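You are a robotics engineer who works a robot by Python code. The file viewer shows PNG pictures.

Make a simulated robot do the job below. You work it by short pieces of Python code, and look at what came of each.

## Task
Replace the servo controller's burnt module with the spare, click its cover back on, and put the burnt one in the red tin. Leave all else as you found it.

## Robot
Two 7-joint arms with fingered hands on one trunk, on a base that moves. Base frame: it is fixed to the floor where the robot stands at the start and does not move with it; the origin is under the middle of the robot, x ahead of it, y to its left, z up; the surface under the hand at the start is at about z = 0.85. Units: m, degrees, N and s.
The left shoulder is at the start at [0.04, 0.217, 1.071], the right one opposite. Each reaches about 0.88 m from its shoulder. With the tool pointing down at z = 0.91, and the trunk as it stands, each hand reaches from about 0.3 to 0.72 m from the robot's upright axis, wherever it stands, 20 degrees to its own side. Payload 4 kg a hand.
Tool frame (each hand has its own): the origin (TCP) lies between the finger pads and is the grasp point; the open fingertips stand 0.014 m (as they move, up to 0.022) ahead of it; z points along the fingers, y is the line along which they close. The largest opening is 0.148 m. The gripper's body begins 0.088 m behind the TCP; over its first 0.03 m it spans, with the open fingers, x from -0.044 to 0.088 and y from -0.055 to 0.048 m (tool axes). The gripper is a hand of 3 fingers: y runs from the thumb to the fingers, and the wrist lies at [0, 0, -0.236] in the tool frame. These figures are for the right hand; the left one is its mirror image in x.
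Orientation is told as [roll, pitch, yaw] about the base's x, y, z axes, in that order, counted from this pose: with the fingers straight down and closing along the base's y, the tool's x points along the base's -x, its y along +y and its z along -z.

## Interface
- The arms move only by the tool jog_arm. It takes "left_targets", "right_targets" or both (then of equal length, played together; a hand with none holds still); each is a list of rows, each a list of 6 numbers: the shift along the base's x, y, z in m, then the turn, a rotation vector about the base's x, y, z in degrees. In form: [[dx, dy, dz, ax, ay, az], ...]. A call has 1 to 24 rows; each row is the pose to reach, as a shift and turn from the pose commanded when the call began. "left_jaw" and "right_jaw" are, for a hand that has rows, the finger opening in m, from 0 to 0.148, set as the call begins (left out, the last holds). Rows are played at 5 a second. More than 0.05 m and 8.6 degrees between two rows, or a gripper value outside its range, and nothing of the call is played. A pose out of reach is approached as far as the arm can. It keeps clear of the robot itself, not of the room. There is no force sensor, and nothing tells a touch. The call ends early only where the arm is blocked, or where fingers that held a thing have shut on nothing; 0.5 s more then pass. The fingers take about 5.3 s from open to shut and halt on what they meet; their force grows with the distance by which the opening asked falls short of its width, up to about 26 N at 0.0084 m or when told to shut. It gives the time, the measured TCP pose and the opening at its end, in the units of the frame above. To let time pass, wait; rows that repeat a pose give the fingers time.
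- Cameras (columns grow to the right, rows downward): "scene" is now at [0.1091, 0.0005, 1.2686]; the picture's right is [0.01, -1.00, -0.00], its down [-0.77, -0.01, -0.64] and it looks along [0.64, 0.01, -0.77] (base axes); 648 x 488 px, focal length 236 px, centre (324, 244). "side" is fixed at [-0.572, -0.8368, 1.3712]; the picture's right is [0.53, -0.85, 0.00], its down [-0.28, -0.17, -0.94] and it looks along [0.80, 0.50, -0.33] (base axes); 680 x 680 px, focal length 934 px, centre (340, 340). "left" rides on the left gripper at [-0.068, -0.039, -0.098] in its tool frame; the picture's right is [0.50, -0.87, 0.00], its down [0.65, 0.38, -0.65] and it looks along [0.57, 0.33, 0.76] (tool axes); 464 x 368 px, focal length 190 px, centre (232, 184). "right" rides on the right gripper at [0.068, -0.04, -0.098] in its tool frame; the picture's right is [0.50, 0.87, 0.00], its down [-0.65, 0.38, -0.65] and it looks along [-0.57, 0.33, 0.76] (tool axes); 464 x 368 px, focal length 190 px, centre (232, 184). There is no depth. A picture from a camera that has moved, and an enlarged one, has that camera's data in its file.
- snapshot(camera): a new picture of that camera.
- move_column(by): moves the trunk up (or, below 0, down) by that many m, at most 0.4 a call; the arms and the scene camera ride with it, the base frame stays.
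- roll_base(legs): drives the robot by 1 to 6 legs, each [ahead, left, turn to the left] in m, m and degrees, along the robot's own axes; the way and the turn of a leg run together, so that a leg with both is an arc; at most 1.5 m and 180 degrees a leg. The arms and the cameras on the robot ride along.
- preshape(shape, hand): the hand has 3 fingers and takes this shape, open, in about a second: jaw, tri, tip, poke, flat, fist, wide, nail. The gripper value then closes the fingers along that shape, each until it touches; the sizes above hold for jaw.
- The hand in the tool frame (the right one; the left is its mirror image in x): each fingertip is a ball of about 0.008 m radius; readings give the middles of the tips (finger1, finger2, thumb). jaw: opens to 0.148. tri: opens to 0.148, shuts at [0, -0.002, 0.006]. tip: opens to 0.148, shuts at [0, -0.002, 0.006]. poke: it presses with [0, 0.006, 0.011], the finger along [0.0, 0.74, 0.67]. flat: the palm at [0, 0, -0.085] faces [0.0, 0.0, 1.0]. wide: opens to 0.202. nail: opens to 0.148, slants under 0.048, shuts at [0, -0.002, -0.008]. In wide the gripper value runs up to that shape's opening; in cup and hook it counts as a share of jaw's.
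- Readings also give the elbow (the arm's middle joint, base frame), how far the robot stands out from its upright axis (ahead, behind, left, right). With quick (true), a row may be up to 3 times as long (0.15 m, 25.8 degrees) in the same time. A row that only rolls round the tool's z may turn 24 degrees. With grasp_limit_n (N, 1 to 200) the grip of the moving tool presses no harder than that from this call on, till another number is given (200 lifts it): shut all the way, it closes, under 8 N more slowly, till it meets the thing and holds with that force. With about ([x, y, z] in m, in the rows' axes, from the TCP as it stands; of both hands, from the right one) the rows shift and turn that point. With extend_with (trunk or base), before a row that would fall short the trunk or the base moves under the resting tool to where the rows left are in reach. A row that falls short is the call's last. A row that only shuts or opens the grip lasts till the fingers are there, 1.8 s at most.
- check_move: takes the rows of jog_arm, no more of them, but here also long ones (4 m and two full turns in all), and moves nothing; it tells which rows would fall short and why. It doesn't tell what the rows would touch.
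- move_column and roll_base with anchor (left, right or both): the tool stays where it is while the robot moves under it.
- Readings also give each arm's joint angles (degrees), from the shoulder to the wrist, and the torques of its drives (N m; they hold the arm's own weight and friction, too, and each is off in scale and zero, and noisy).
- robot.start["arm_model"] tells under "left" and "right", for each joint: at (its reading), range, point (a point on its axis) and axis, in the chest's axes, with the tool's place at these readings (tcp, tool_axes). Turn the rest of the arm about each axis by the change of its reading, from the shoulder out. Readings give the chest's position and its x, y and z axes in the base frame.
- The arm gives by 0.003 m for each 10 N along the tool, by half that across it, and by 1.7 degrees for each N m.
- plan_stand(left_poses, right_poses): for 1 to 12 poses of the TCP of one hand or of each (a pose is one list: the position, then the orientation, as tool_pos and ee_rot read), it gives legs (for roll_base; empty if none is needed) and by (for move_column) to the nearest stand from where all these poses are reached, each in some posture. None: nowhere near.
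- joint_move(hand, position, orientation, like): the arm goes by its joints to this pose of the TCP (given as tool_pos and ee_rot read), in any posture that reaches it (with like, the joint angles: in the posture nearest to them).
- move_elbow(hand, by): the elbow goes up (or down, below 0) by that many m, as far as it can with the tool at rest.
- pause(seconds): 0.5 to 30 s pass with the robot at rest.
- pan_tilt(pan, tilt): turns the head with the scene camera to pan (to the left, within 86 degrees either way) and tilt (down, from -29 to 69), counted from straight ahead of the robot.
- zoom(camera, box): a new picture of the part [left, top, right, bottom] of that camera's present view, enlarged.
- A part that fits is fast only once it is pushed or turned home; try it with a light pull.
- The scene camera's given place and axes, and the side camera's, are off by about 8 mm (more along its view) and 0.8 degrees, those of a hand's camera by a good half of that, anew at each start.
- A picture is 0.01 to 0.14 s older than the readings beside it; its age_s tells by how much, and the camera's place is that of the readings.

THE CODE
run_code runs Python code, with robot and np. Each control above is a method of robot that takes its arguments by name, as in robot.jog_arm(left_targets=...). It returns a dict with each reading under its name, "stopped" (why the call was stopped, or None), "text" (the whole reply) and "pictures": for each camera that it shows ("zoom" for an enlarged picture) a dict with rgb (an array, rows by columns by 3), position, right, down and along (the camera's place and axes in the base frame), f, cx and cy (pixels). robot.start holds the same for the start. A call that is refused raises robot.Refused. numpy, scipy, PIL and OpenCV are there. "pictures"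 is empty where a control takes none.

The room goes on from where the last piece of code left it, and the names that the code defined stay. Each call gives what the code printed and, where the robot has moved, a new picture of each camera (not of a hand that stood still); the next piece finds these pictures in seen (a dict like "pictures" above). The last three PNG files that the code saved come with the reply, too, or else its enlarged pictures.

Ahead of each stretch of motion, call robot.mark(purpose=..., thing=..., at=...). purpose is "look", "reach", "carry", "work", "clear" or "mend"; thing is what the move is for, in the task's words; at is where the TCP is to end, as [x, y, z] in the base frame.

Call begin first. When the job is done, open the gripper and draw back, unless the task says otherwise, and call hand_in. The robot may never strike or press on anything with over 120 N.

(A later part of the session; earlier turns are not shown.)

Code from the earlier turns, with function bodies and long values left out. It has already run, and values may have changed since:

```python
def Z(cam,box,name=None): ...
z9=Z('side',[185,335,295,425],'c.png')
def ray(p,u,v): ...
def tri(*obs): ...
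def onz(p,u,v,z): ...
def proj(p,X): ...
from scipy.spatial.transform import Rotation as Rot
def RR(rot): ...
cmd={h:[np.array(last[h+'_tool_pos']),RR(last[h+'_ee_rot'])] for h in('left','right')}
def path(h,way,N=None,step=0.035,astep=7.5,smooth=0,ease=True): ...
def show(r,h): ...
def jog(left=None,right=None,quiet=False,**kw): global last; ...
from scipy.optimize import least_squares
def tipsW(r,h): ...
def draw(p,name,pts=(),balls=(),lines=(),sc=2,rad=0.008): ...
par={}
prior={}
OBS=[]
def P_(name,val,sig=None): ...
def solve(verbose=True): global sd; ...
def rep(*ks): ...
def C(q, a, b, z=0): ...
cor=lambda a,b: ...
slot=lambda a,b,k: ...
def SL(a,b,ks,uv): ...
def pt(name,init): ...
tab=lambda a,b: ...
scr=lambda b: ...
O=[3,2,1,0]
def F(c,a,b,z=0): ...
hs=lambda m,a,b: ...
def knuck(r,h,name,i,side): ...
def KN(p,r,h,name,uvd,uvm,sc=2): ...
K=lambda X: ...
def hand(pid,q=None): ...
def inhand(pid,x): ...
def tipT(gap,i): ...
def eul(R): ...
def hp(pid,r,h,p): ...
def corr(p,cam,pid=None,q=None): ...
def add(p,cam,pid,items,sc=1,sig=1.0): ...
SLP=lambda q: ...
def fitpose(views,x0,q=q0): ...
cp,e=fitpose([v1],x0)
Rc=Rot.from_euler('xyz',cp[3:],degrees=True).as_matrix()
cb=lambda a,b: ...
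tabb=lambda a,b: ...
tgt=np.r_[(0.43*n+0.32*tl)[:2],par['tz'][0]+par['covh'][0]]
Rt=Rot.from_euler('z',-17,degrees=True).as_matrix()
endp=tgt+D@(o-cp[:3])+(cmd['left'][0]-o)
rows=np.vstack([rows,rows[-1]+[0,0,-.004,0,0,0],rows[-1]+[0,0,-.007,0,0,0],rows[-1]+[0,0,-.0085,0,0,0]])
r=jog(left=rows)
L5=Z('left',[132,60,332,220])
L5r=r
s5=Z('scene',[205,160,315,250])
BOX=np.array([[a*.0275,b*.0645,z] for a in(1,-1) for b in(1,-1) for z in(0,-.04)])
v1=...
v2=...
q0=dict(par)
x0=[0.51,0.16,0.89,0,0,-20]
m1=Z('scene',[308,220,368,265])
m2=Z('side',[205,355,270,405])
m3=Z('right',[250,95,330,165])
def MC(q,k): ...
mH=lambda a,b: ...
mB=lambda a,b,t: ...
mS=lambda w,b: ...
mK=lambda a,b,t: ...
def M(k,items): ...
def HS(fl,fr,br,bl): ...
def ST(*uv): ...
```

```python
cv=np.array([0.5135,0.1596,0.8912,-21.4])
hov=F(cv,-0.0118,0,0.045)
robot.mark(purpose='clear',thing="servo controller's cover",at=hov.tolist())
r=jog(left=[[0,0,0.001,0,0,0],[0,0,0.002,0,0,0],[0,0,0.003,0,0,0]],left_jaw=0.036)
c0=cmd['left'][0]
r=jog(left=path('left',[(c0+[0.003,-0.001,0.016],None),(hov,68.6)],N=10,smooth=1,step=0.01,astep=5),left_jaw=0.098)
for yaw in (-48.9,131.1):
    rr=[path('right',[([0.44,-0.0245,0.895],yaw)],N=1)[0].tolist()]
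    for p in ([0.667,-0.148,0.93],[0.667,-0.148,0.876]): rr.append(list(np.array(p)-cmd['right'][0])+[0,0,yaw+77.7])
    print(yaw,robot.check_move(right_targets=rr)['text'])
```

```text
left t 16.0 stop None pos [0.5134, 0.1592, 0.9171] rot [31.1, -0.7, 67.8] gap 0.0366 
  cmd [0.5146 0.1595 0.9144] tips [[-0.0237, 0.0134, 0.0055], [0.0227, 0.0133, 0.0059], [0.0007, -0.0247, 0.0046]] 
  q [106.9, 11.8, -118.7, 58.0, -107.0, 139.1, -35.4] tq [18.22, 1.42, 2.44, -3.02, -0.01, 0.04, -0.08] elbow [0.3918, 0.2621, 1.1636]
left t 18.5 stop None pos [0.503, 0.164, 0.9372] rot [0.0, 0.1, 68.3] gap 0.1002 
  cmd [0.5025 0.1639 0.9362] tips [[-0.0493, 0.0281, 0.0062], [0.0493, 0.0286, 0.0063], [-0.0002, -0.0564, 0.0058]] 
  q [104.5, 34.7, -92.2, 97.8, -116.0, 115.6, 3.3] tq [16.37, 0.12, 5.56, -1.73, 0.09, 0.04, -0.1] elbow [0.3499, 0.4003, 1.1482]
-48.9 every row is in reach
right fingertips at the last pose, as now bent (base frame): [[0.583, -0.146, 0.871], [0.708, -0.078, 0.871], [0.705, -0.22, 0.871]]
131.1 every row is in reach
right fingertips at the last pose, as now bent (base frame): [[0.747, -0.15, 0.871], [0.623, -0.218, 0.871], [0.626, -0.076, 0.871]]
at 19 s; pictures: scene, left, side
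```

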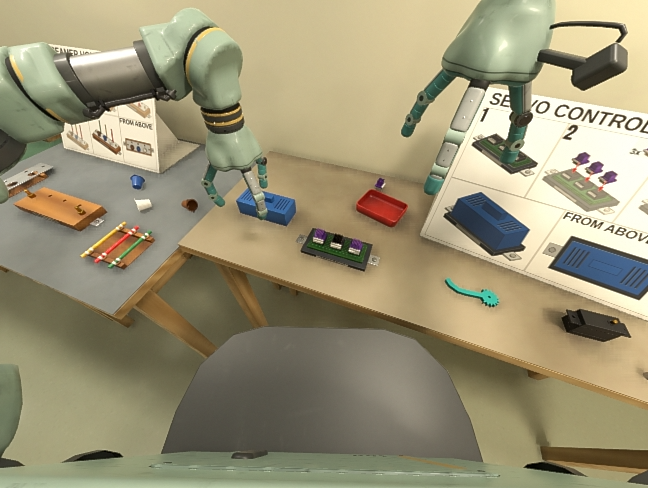

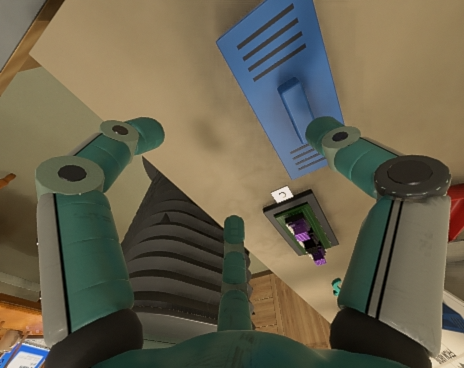

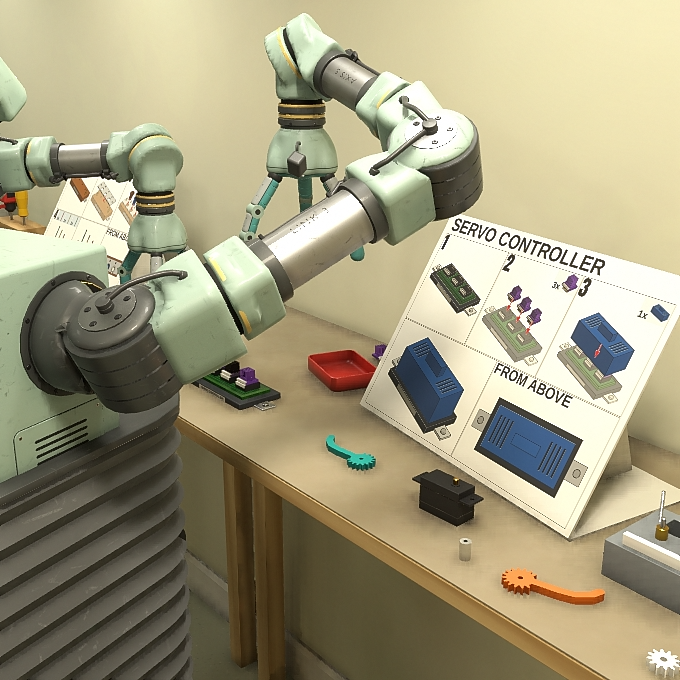

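```python
L6r=r;L6=Z('left',[200,0,400,190]);hp('L6',r,'left',L6);L6m=Z('left',[255,180,355,270]);s6=Z('scene',[225,175,310,240])
mc=MC(par,0);gB=F(mc,0.0021,0,0.001)
robot.mark(purpose='reach',thing='burnt module',at=gB.tolist())
rows=path('right',[(gB+[-0.003,-0.02,0.08],118),(gB+[0,0,0.028],131.1)],N=22,smooth=2)
r=jog(right=rows,right_jaw=0.029)
R1r=r;R1=Z('right',[152,70,312,220]);hp('R1',r,'right',R1)
def MP(q): return [f(q) for f in [mH(a,b) for a in(1,-1) for b in(1,-1)]+[mB(a,b,1) for a in(1,-1) for b in(1,-1)]]
def MW(k): return [F(MC(par,k),*x) for x in MP(par)]
def TW(pid,gap): return [inhand(pid,tipT(gap,i))(par) for i in range(3)]
s7=Z('scene',[300,200,380,270])
draw(corr(R1,'right','R1'),'a.png',pts=MW(0)+MW(1)+MW(-1),balls=TW('R1',.029),sc=3)
draw(corr(s7,'scene'),'b.png',pts=MW(0)+MW(1)+MW(-1),balls=TW('R1',.029))
L7=Z('left',[235,190,355,310]);hp('L7',r,'left',L7)
draw(corr(L7,'left','L7'),'c.png',pts=MW(0)+MW(1)+MW(-1),balls=TW('R1',.029),sc=3)
```

```text
L6 read [0.503  0.164  0.9372] [-0.   0.1 68.3] cam [0.5025 0.166  0.9371] [ 0.0712  0.1331 68.2952]
right t 24.2 stop None pos [0.4402, -0.0241, 0.923] rot [0.0, -0.2, 131.0] gap 0.0293 
  cmd [ 0.4419 -0.0252  0.9235] tips [[0.0189, 0.0104, 0.0059], [-0.0183, 0.0105, 0.0059], [-0.0002, -0.0236, 0.006]] 
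  q [104.9, 17.9, -92.4, 103.8, -110.1, 107.5, 10.1] tq [19.18, -0.63, 8.37, -1.2, 0.05, 0.19, 0.18] elbow [0.383, -0.3013, 1.1613]
R1 read [ 0.4402 -0.0241  0.923 ] [  0.   -0.2 131. ] cam [ 0.4416 -0.0241  0.9246] [  0.0591  -0.2091 131.1268]
L7 read [0.5016 0.1654 0.9391] [ 0.   0.2 68.3] cam [0.5023 0.166  0.9381] [ 0.083   0.1618 68.3649]
at 24 s; pictures: scene, right, side, a.png, b.png, c.png
```

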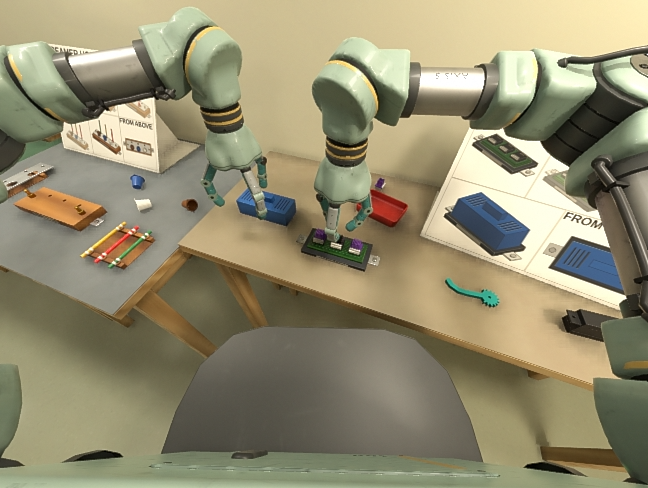

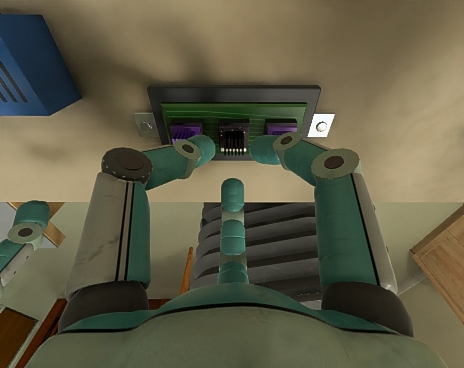

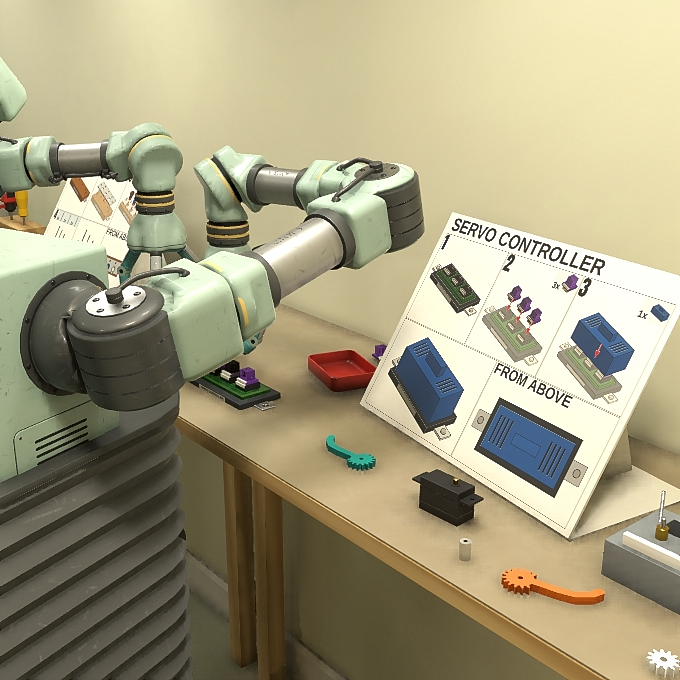

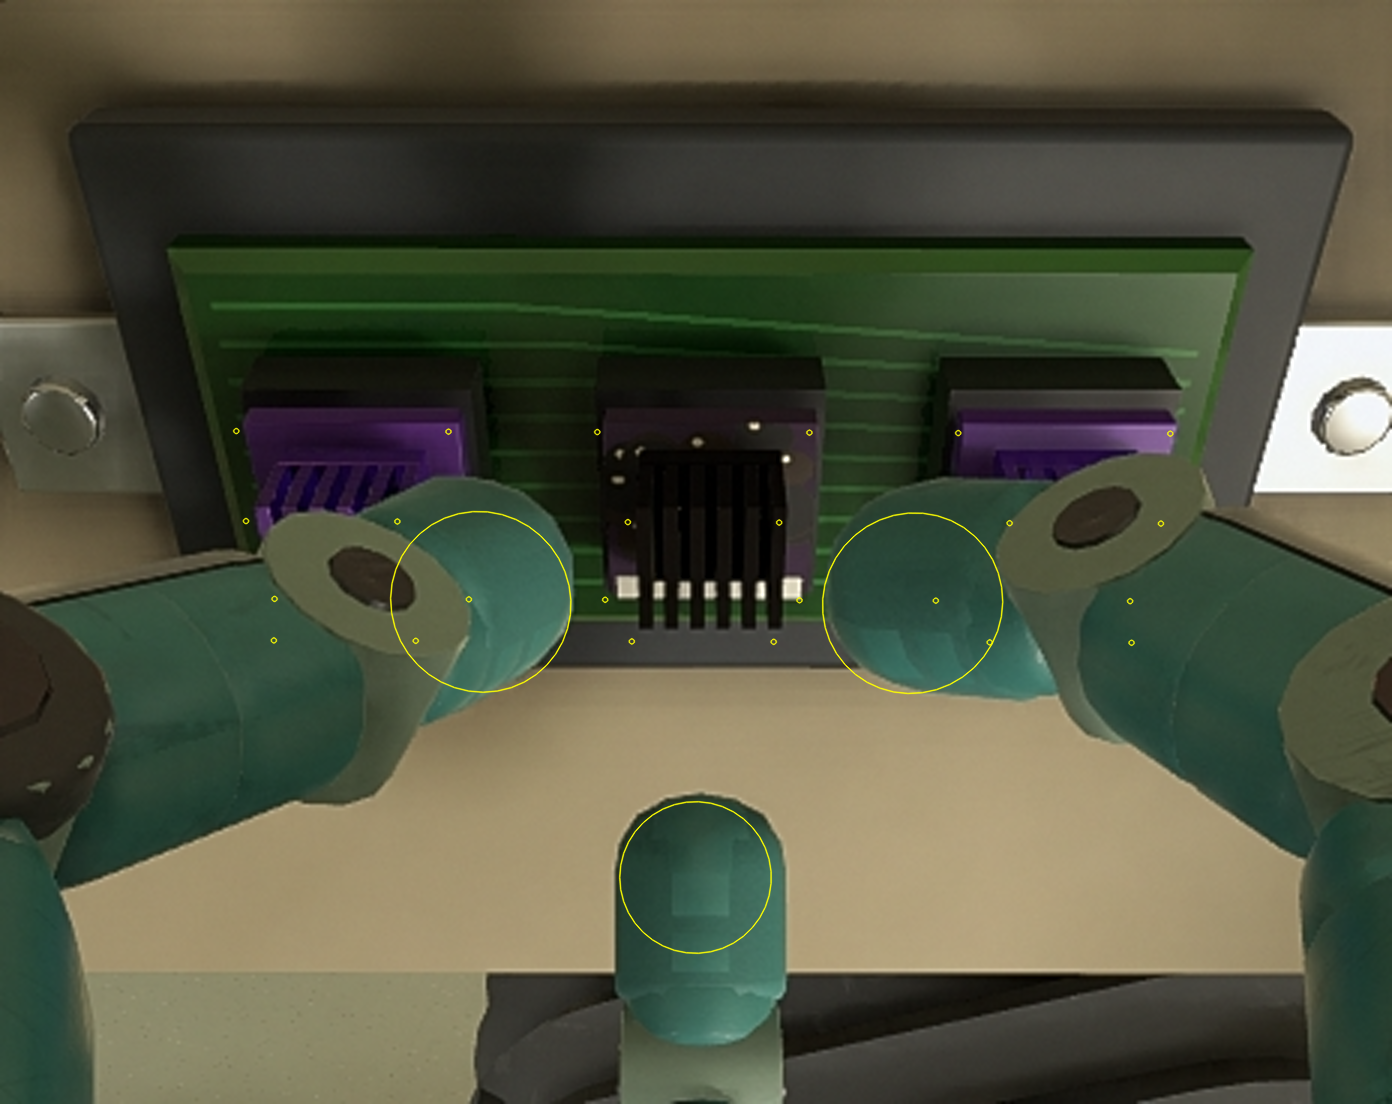

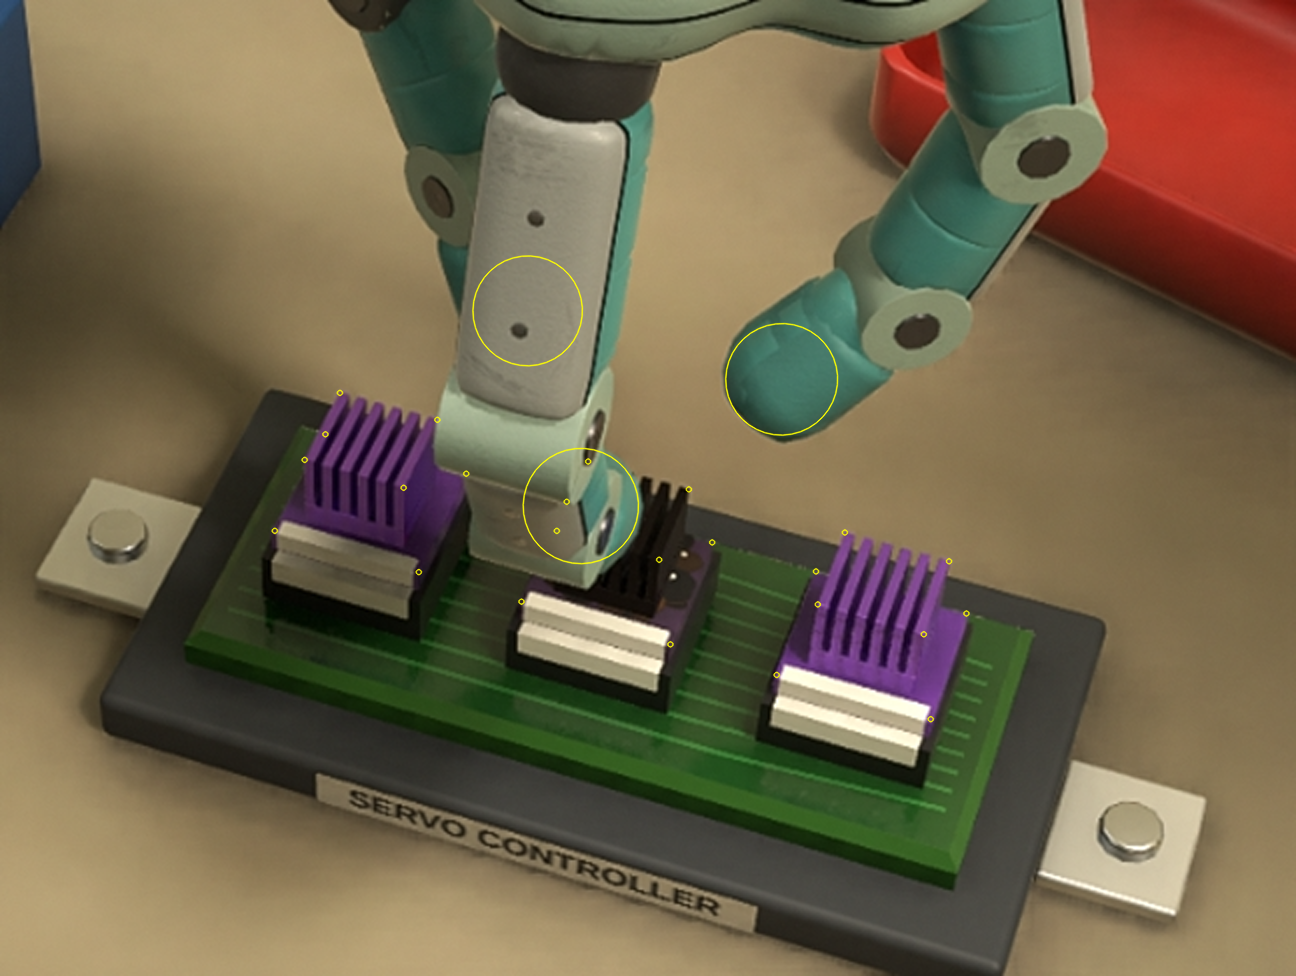

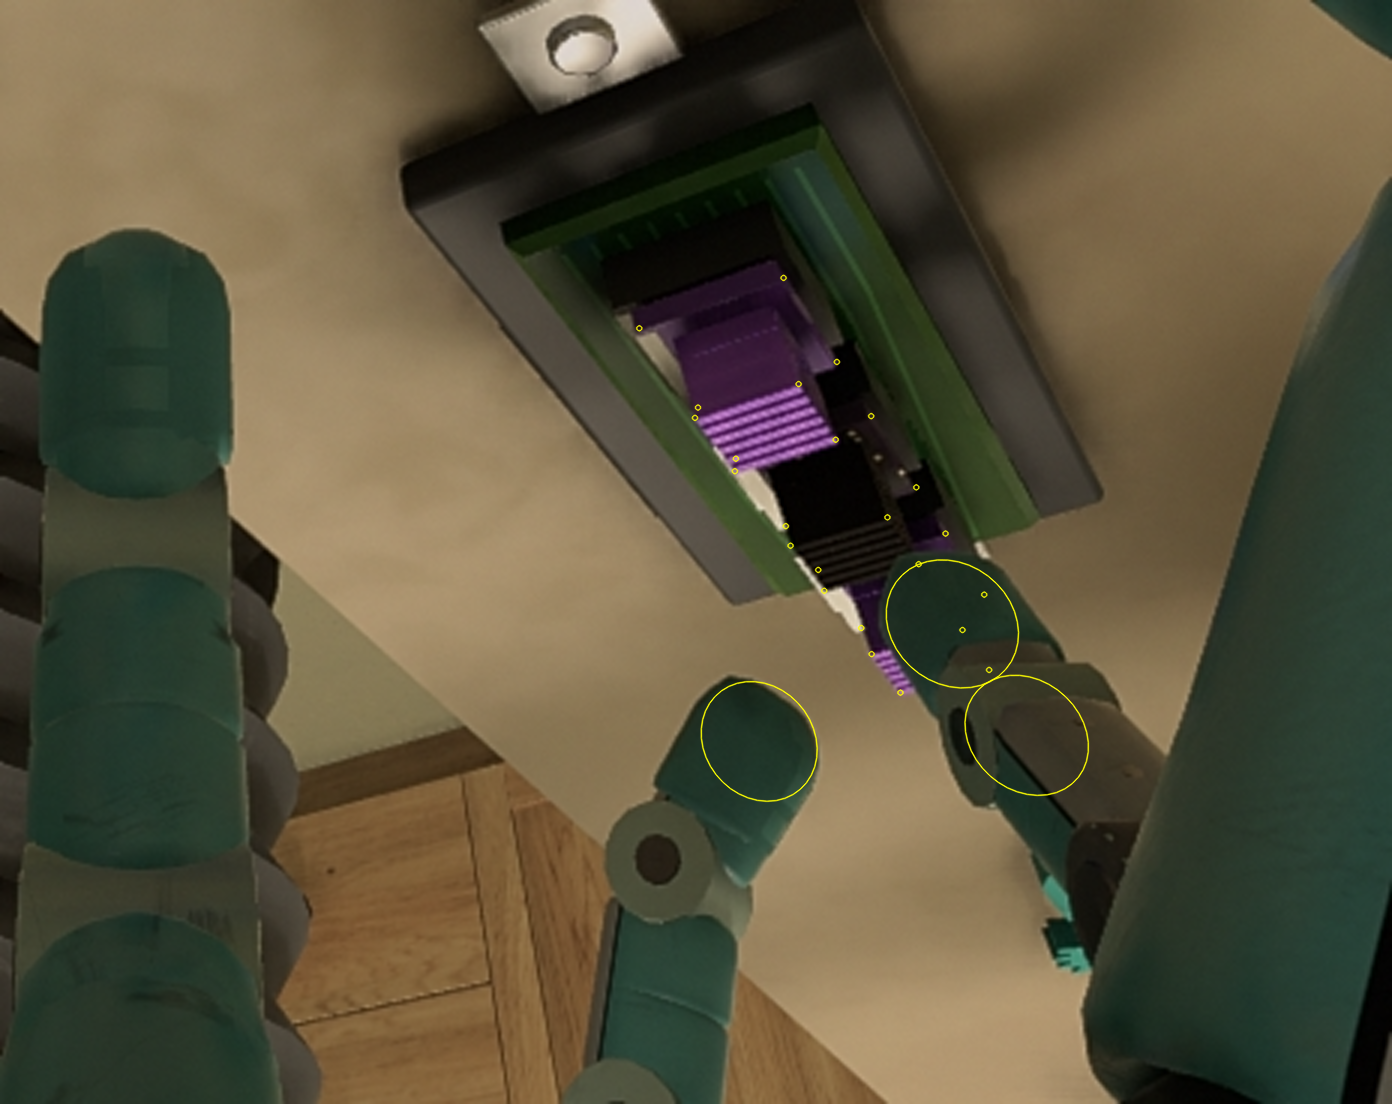

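```python
P_('grn',[0.0255,0.0625,-0.040,-0.036])
gr=lambda a,b,t:(lambda q:C(q,a*q['grn'][0],b*q['grn'][1],q['grn'][3 if t else 2]))
TP=lambda pid,gap,*uv:[(inhand(pid,tipT(gap,i)),u) for i,u in enumerate(uv) if u is not None]
add(R1,'right','R1',[(gr(1,1,0),(178,235)),(gr(1,1,1),(168,248)),(gr(1,-1,0),(1243,237)),(gr(1,-1,1),(1253,251))]+M(0,HS((640,628),(782,629),None,None)+ST((615,576),(803,577),(617,597),(801,598))+[(mB(1,1,0),(606,408)),(mB(1,-1,0),(816,409))])+M(-1,[(mB(1,1,0),(957,410)),(mB(1,-1,0),(1168,411)),(mB(1,1,1),(963,423)),(mB(1,-1,1),(1177,424)),(mK(1,1,0),(940,357)),(mK(1,-1,0),(1163,358))])+M(1,[(mB(1,1,0),(253,407)),(mB(1,-1,0),(463,408))]),3,0.7)
add(R1,'right','R1',TP('R1',.029,(913,597),(700,872),(482,595)),3,1.5)
add(s7,'scene','S7',[(gr(-1,1,0),(185,660)),(gr(-1,-1,0),(954,888)),(tab(-1,1),(36,580)),(tab(1,1),(94,479)),(tab(-1,-1),(1177,910)),(tab(1,-1),(1206,798))]+TP('R1',.029,(780,383)),2,1.2)
add(L7,'left','L7',[(gr(-1,1,0),(500,224)),(gr(1,1,0),(812,102)),(gr(1,1,1),(822,124)),(gr(-1,1,1),(503,244)),(tab(-1,1),(480,27))]+M(1,HS((696,418),(735,472),(838,443),(802,387)))+TP('R1',.029,None,(760,738),(948,620)),3,1.2)
add(m3,'right','R0b',[(gr(-1,-1,0),(414,37)),(gr(1,-1,0),(166,236))],2,1)
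add(m2,'side','D0',[(gr(-1,-1,0),(582,827)),(gr(-1,-1,1),(582,782))],1.5,1.5)
solve();rep('cov','mod','hs','brd','str','sock','grn','sp','tz','cam_right')
def rel(pid,k=0):
    o,R=hand(pid);c=MC(par,k);return Rot.from_euler('z',-c[3],degrees=True).apply(o-c[:3])*1000,eul(R)-[0,0,c[3]]
print(MC(par,0),hand('R1')[0],rel('R1'))
```

```text
[('L1', 0.5, 1.0), ('L1', 0.4, 0.6), ('S1', 0.3, 1.1), ('R0', 0.6, 1.7), ('L0', 0.5, 1.2), ('D0', 0.5, 1.5), ('S0', 0.6, 1.6), ('S0', 0.2, 0.3), ('D0', 0.5, 0.9), ('R0', 0.5, 1.0), ('L1', 0.9, 1.9), ('S1', 0.9, 1.4), ('L2', 0.3, 0.8), ('S2', 0.5, 1.1), ('S2', 0.6, 1.1), ('D0', 0.5, 0.8), ('S2', 0.6, 0.9), ('D0', 1.0, 1.4), ('S5', 0.6, 1.6), ('D0', 0.9, 3.0), ('R0b', 0.9, 2.3), ('R1', 0.5, 1.4), ('R1', 0.6, 1.0), ('S7', 0.6, 1.3), ('L7', 0.5, 1.2), ('R0b', 0.7, 1.1), ('D0', 0.5, 0.8)]
cov [  0.4398  -0.0248   0.9011 -18.8173] +- [0.0003 0.0003 0.0004 0.1228]
mod [ 0.0002 -0.     -0.0064  0.0398] +- [0.0001 0.0001 0.0002 0.0001]
hs [0.0074 0.0079] +- [0.0001 0.0001]
brd [ 0.0106  0.0118 -0.0141 -0.018 ] +- [0.0001 0.0001 0.0002 0.0002]
str [-0.0113 -0.0086  0.0111 -0.0138 -0.0175] +- [0.0001 0.0001 0.0001 0.0001 0.0001]
sock [ 0.0129  0.013  -0.0274] +- [0.0001 0.0001 0.0001]
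grn [ 0.0244  0.0613 -0.0404 -0.0362] +- [0.0001 0.0002 0.0002 0.0002]
sp [ 0.6678 -0.1479  0.876  58.8417] +- [0.0011 0.0007 0.0008 0.641 ]
tz [0.8508] +- [0.0005]
cam_right [-0.0006  0.0047 -0.0035 -0.1772  0.0972 -0.2172] +- [0.0004 0.0004 0.0006 0.141  0.1251 0.1316]
[  0.44    -0.0249   0.8947 -18.8173] [ 0.4407 -0.0239  0.9239] (array([ 0.3095,  1.1572, 29.1559]), array([  0.0183,  -0.2032, 149.8787]))
at 24 s; pictures: none, as the robot has not moved
```

```python
def AB(a,b,z=0,yaw=None):
    return Rot.from_euler('z',par['cov'][3] if yaw is None else yaw,degrees=True).apply(np.array([a,b,z])/1000)
rows=[list(AB(*x))+[0,0,0] for x in [(0.7,-0.5,-6),(1.3,-0.8,-14),(1.3,-0.8,-21),(1.3,-0.8,-26),(1.3,-0.8,-28.5)]]
r=jog(right=rows)
def look(pid,r,gap,ks=(0,1,-1)):
    p=Z('right',[142,60,322,230]);hp(pid,r,'right',p);s=Z('scene',[300,205,380,275])
    pts=sum([MW(k) for k in ks],[])+[gr(a,b,0)(par) for a in(1,-1) for b in(1,-1)]
    draw(corr(p,'right',pid),'a.png',pts=pts,sc=3)
    draw(corr(s,'scene','S7'),'b.png',pts=pts,balls=TW(pid,gap))
    d=Z('side',[205,345,270,405]);draw(corr(d,'side','D0'),'c.png',pts=pts,sc=1.5)
    return p,s,d
R2r=r;R2,s8,d8=look('R2',r,.029)
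```

```text
right t 25.7 stop None pos [0.4412, -0.0267, 0.8955] rot [0.1, -0.3, 131.0] gap 0.0293 
  cmd [ 0.4429 -0.0264  0.895 ] tips [[0.0189, 0.0104, 0.0059], [-0.0183, 0.0105, 0.0059], [-0.0002, -0.0236, 0.006]] 
  q [102.0, 18.3, -93.7, 105.2, -112.2, 105.2, 12.0] tq [18.28, -0.68, 7.88, -0.84, -0.12, 0.04, 0.17] elbow [0.3891, -0.3032, 1.1421]
R2 read [ 0.4412 -0.0267  0.8955] [  0.1  -0.3 131. ] cam [ 0.4416 -0.0265  0.8956] [ -0.0009  -0.2785 131.0104]
at 26 s; pictures: scene, right, side, a.png, b.png, c.png
```

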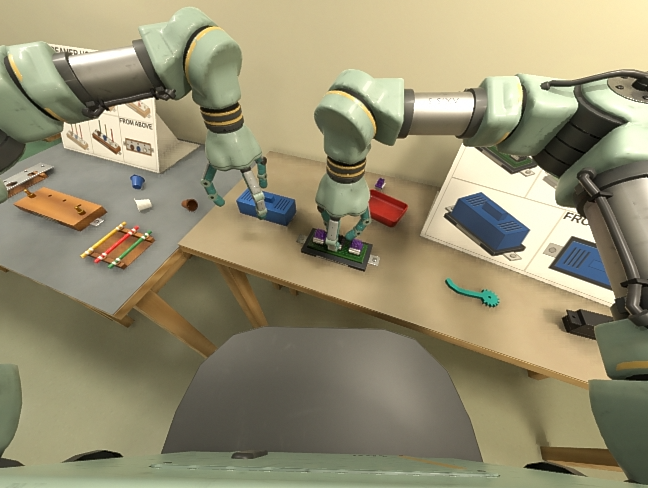

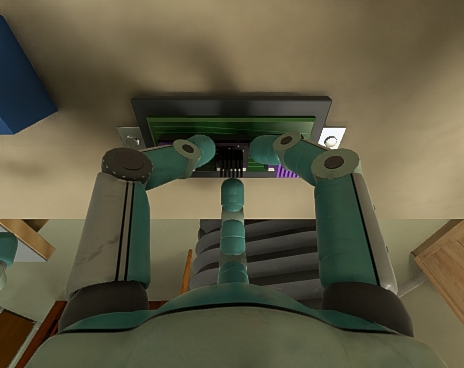

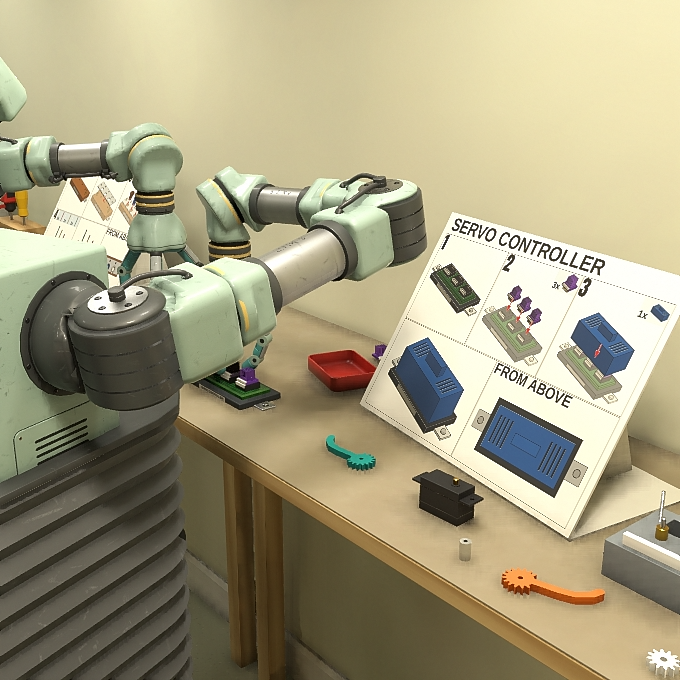

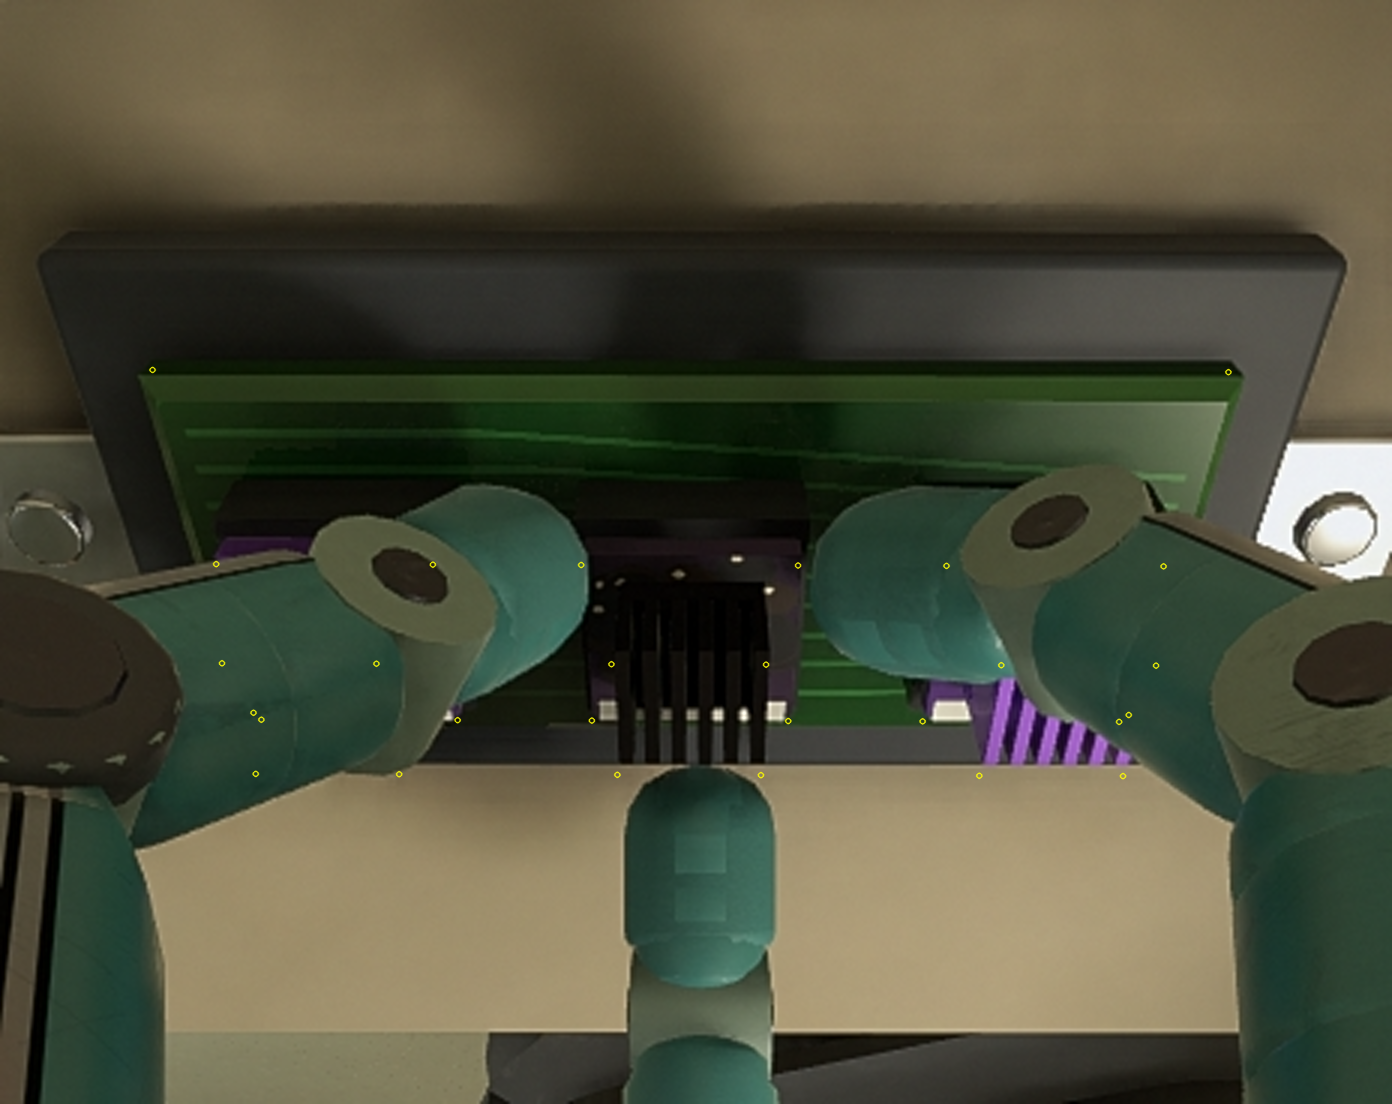

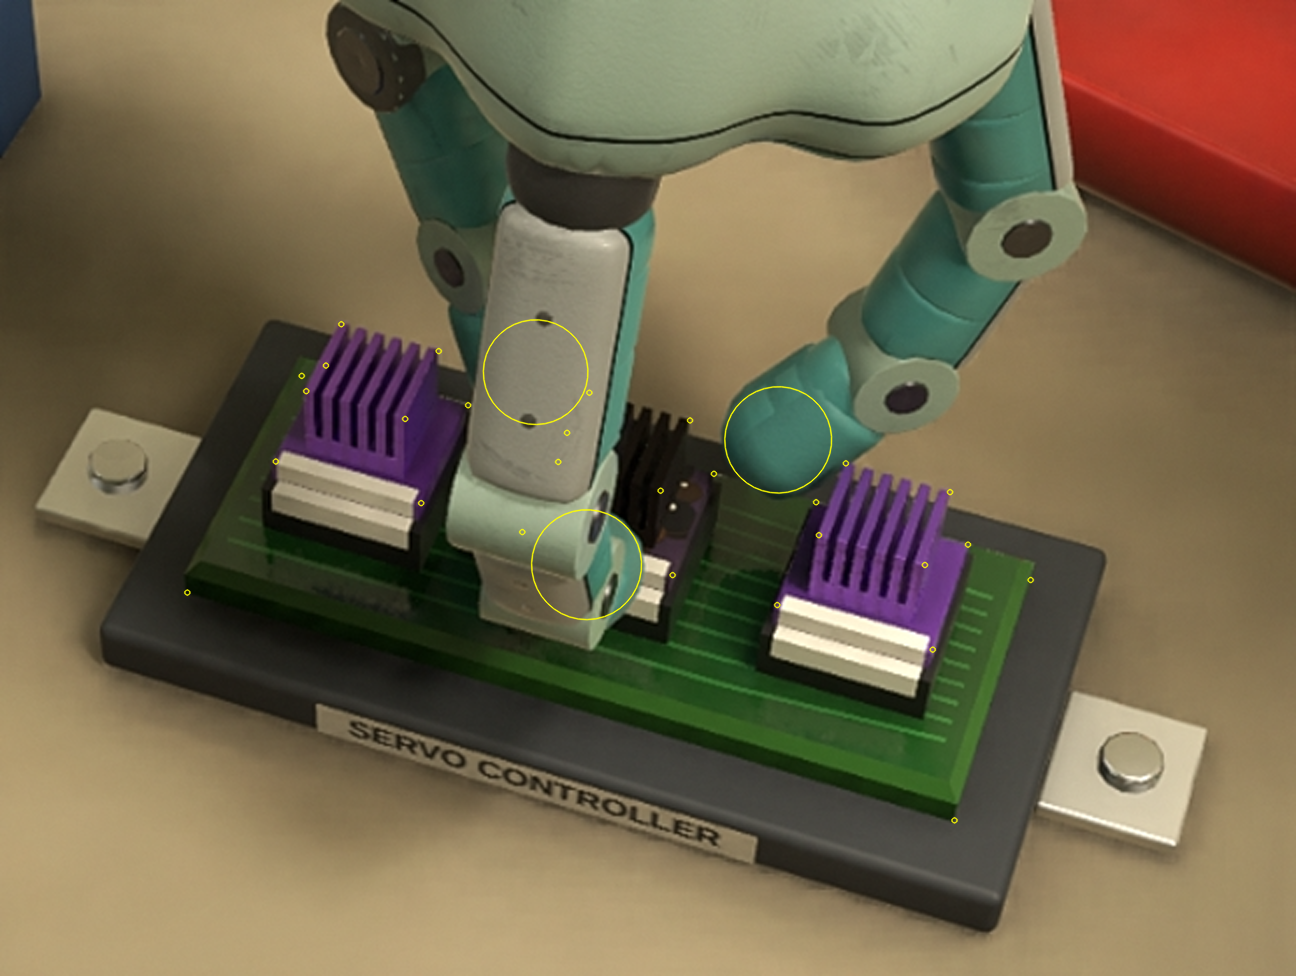

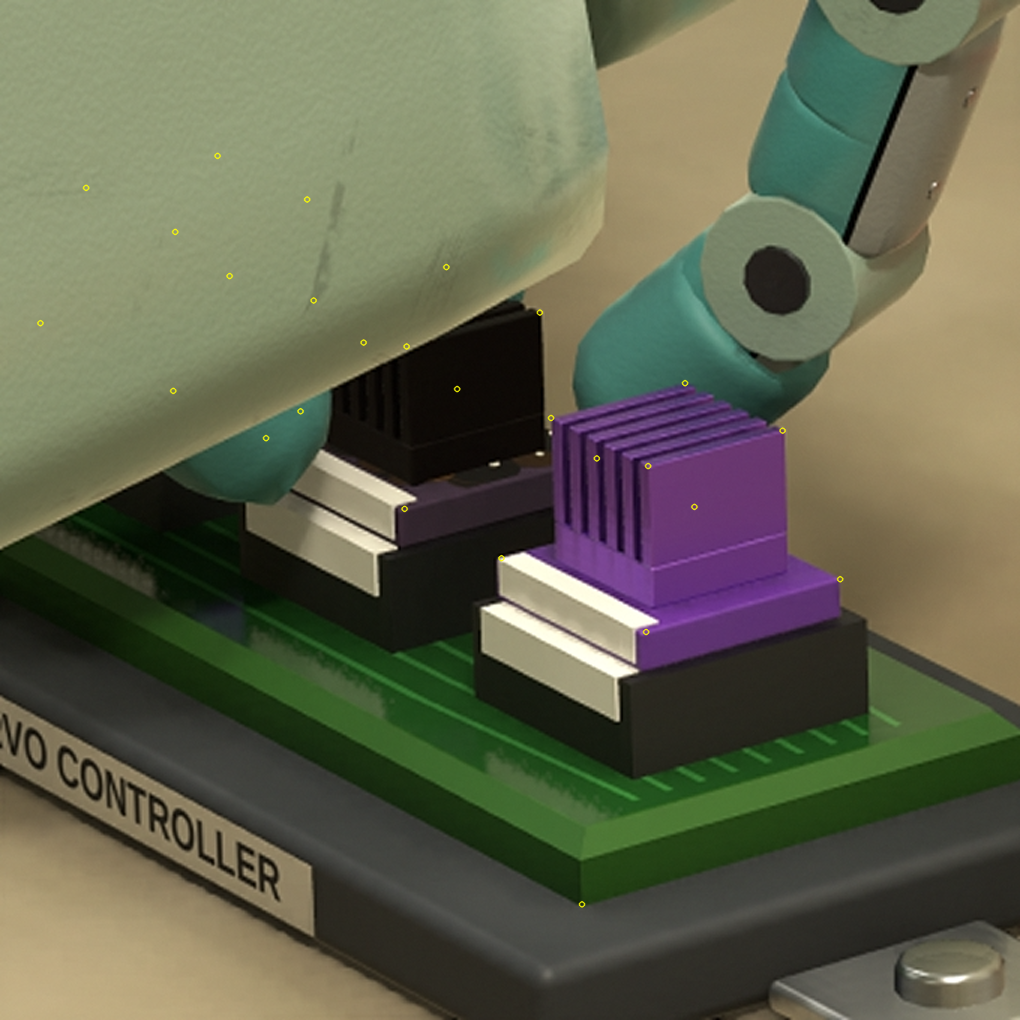

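```python
def local(names,obs):
    sz=np.r_[0,np.cumsum([len(par[k]) for k in names])]
    def un(x):
        q=dict(par);q.update({k:x[sz[i]:sz[i+1]] for i,k in enumerate(names)});return q
    def res(x):
        q=un(x);return np.concatenate([((proj(corr(p,cam,pid,q),np.array([f(q) for f in fs]))-uv)/sig).ravel() for p,cam,pid,fs,uv,sig in obs]+[(q[k]-prior[k][0])/prior[k][1] for k in names if k in prior])
    s=least_squares(res,np.concatenate([par[k] for k in names]),x_scale='jac');par.update(un(s.x))
    print('rms',np.sqrt((s.fun**2).mean()).round(2),'max',abs(s.fun).max().round(1),'sd',np.sqrt(np.diag(np.linalg.inv(s.jac.T@s.jac))))
GB=lambda *uv:[(f,u) for f,u in zip([gr(1,1,0),gr(1,1,1),gr(1,-1,0),gr(1,-1,1)],uv) if u is not None]
add(R2,'right','R2',GB((151,360),(139,374),(1232,362),(1243,377))+M(0,HS((620,762),(764,763),(769,651),(615,650))+ST((597,701),(787,702),(599,718),(785,719))+[(mB(1,-1,0),(800,540))]),3,0.7)
local(['n_R2'],OBS[-1:]);print(hand('R2')[0],rel('R2'))
```

```text
rms 0.77 max 1.5 sd [0.0001 0.0001 0.0002 0.0987 0.1135 0.0833]
[ 0.4405 -0.0259  0.8959] (array([ 0.8187, -0.8261,  1.1432]), array([  0.0713,  -0.1979, 149.8514]))
at 26 s; pictures: none, as the robot has not moved
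```

```python
d=list(AB(1.4,0.7,-0.2))+[0,0,0]
r=jog(right=[d,d,d],right_jaw=0.0,grasp_limit_n=14)
R3r=r;R3,s9,d9=look('R3',r,.018)
```

```text
right t 26.8 stop None pos [0.4416, -0.0268, 0.8948] rot [0.1, -0.2, 131.0] gap 0.0133 
  cmd [ 0.4444 -0.0262  0.8948] tips [[0.0134, 0.0078, 0.0063], [-0.0132, 0.0069, 0.0059], [0.0006, -0.0152, 0.0062]] 
  q [102.0, 18.3, -93.8, 105.0, -112.2, 105.1, 11.9] tq [19.24, -1.51, 7.53, -1.47, 0.0, 0.28, 0.13] elbow [0.3891, -0.3032, 1.1421]
R3 read [ 0.4416 -0.0268  0.8948] [  0.1  -0.2 131. ] cam [ 0.4426 -0.027   0.8962] [  0.076   -0.1855 130.9599]
at 27 s; pictures: scene, right, side, a.png, b.png, c.png
```

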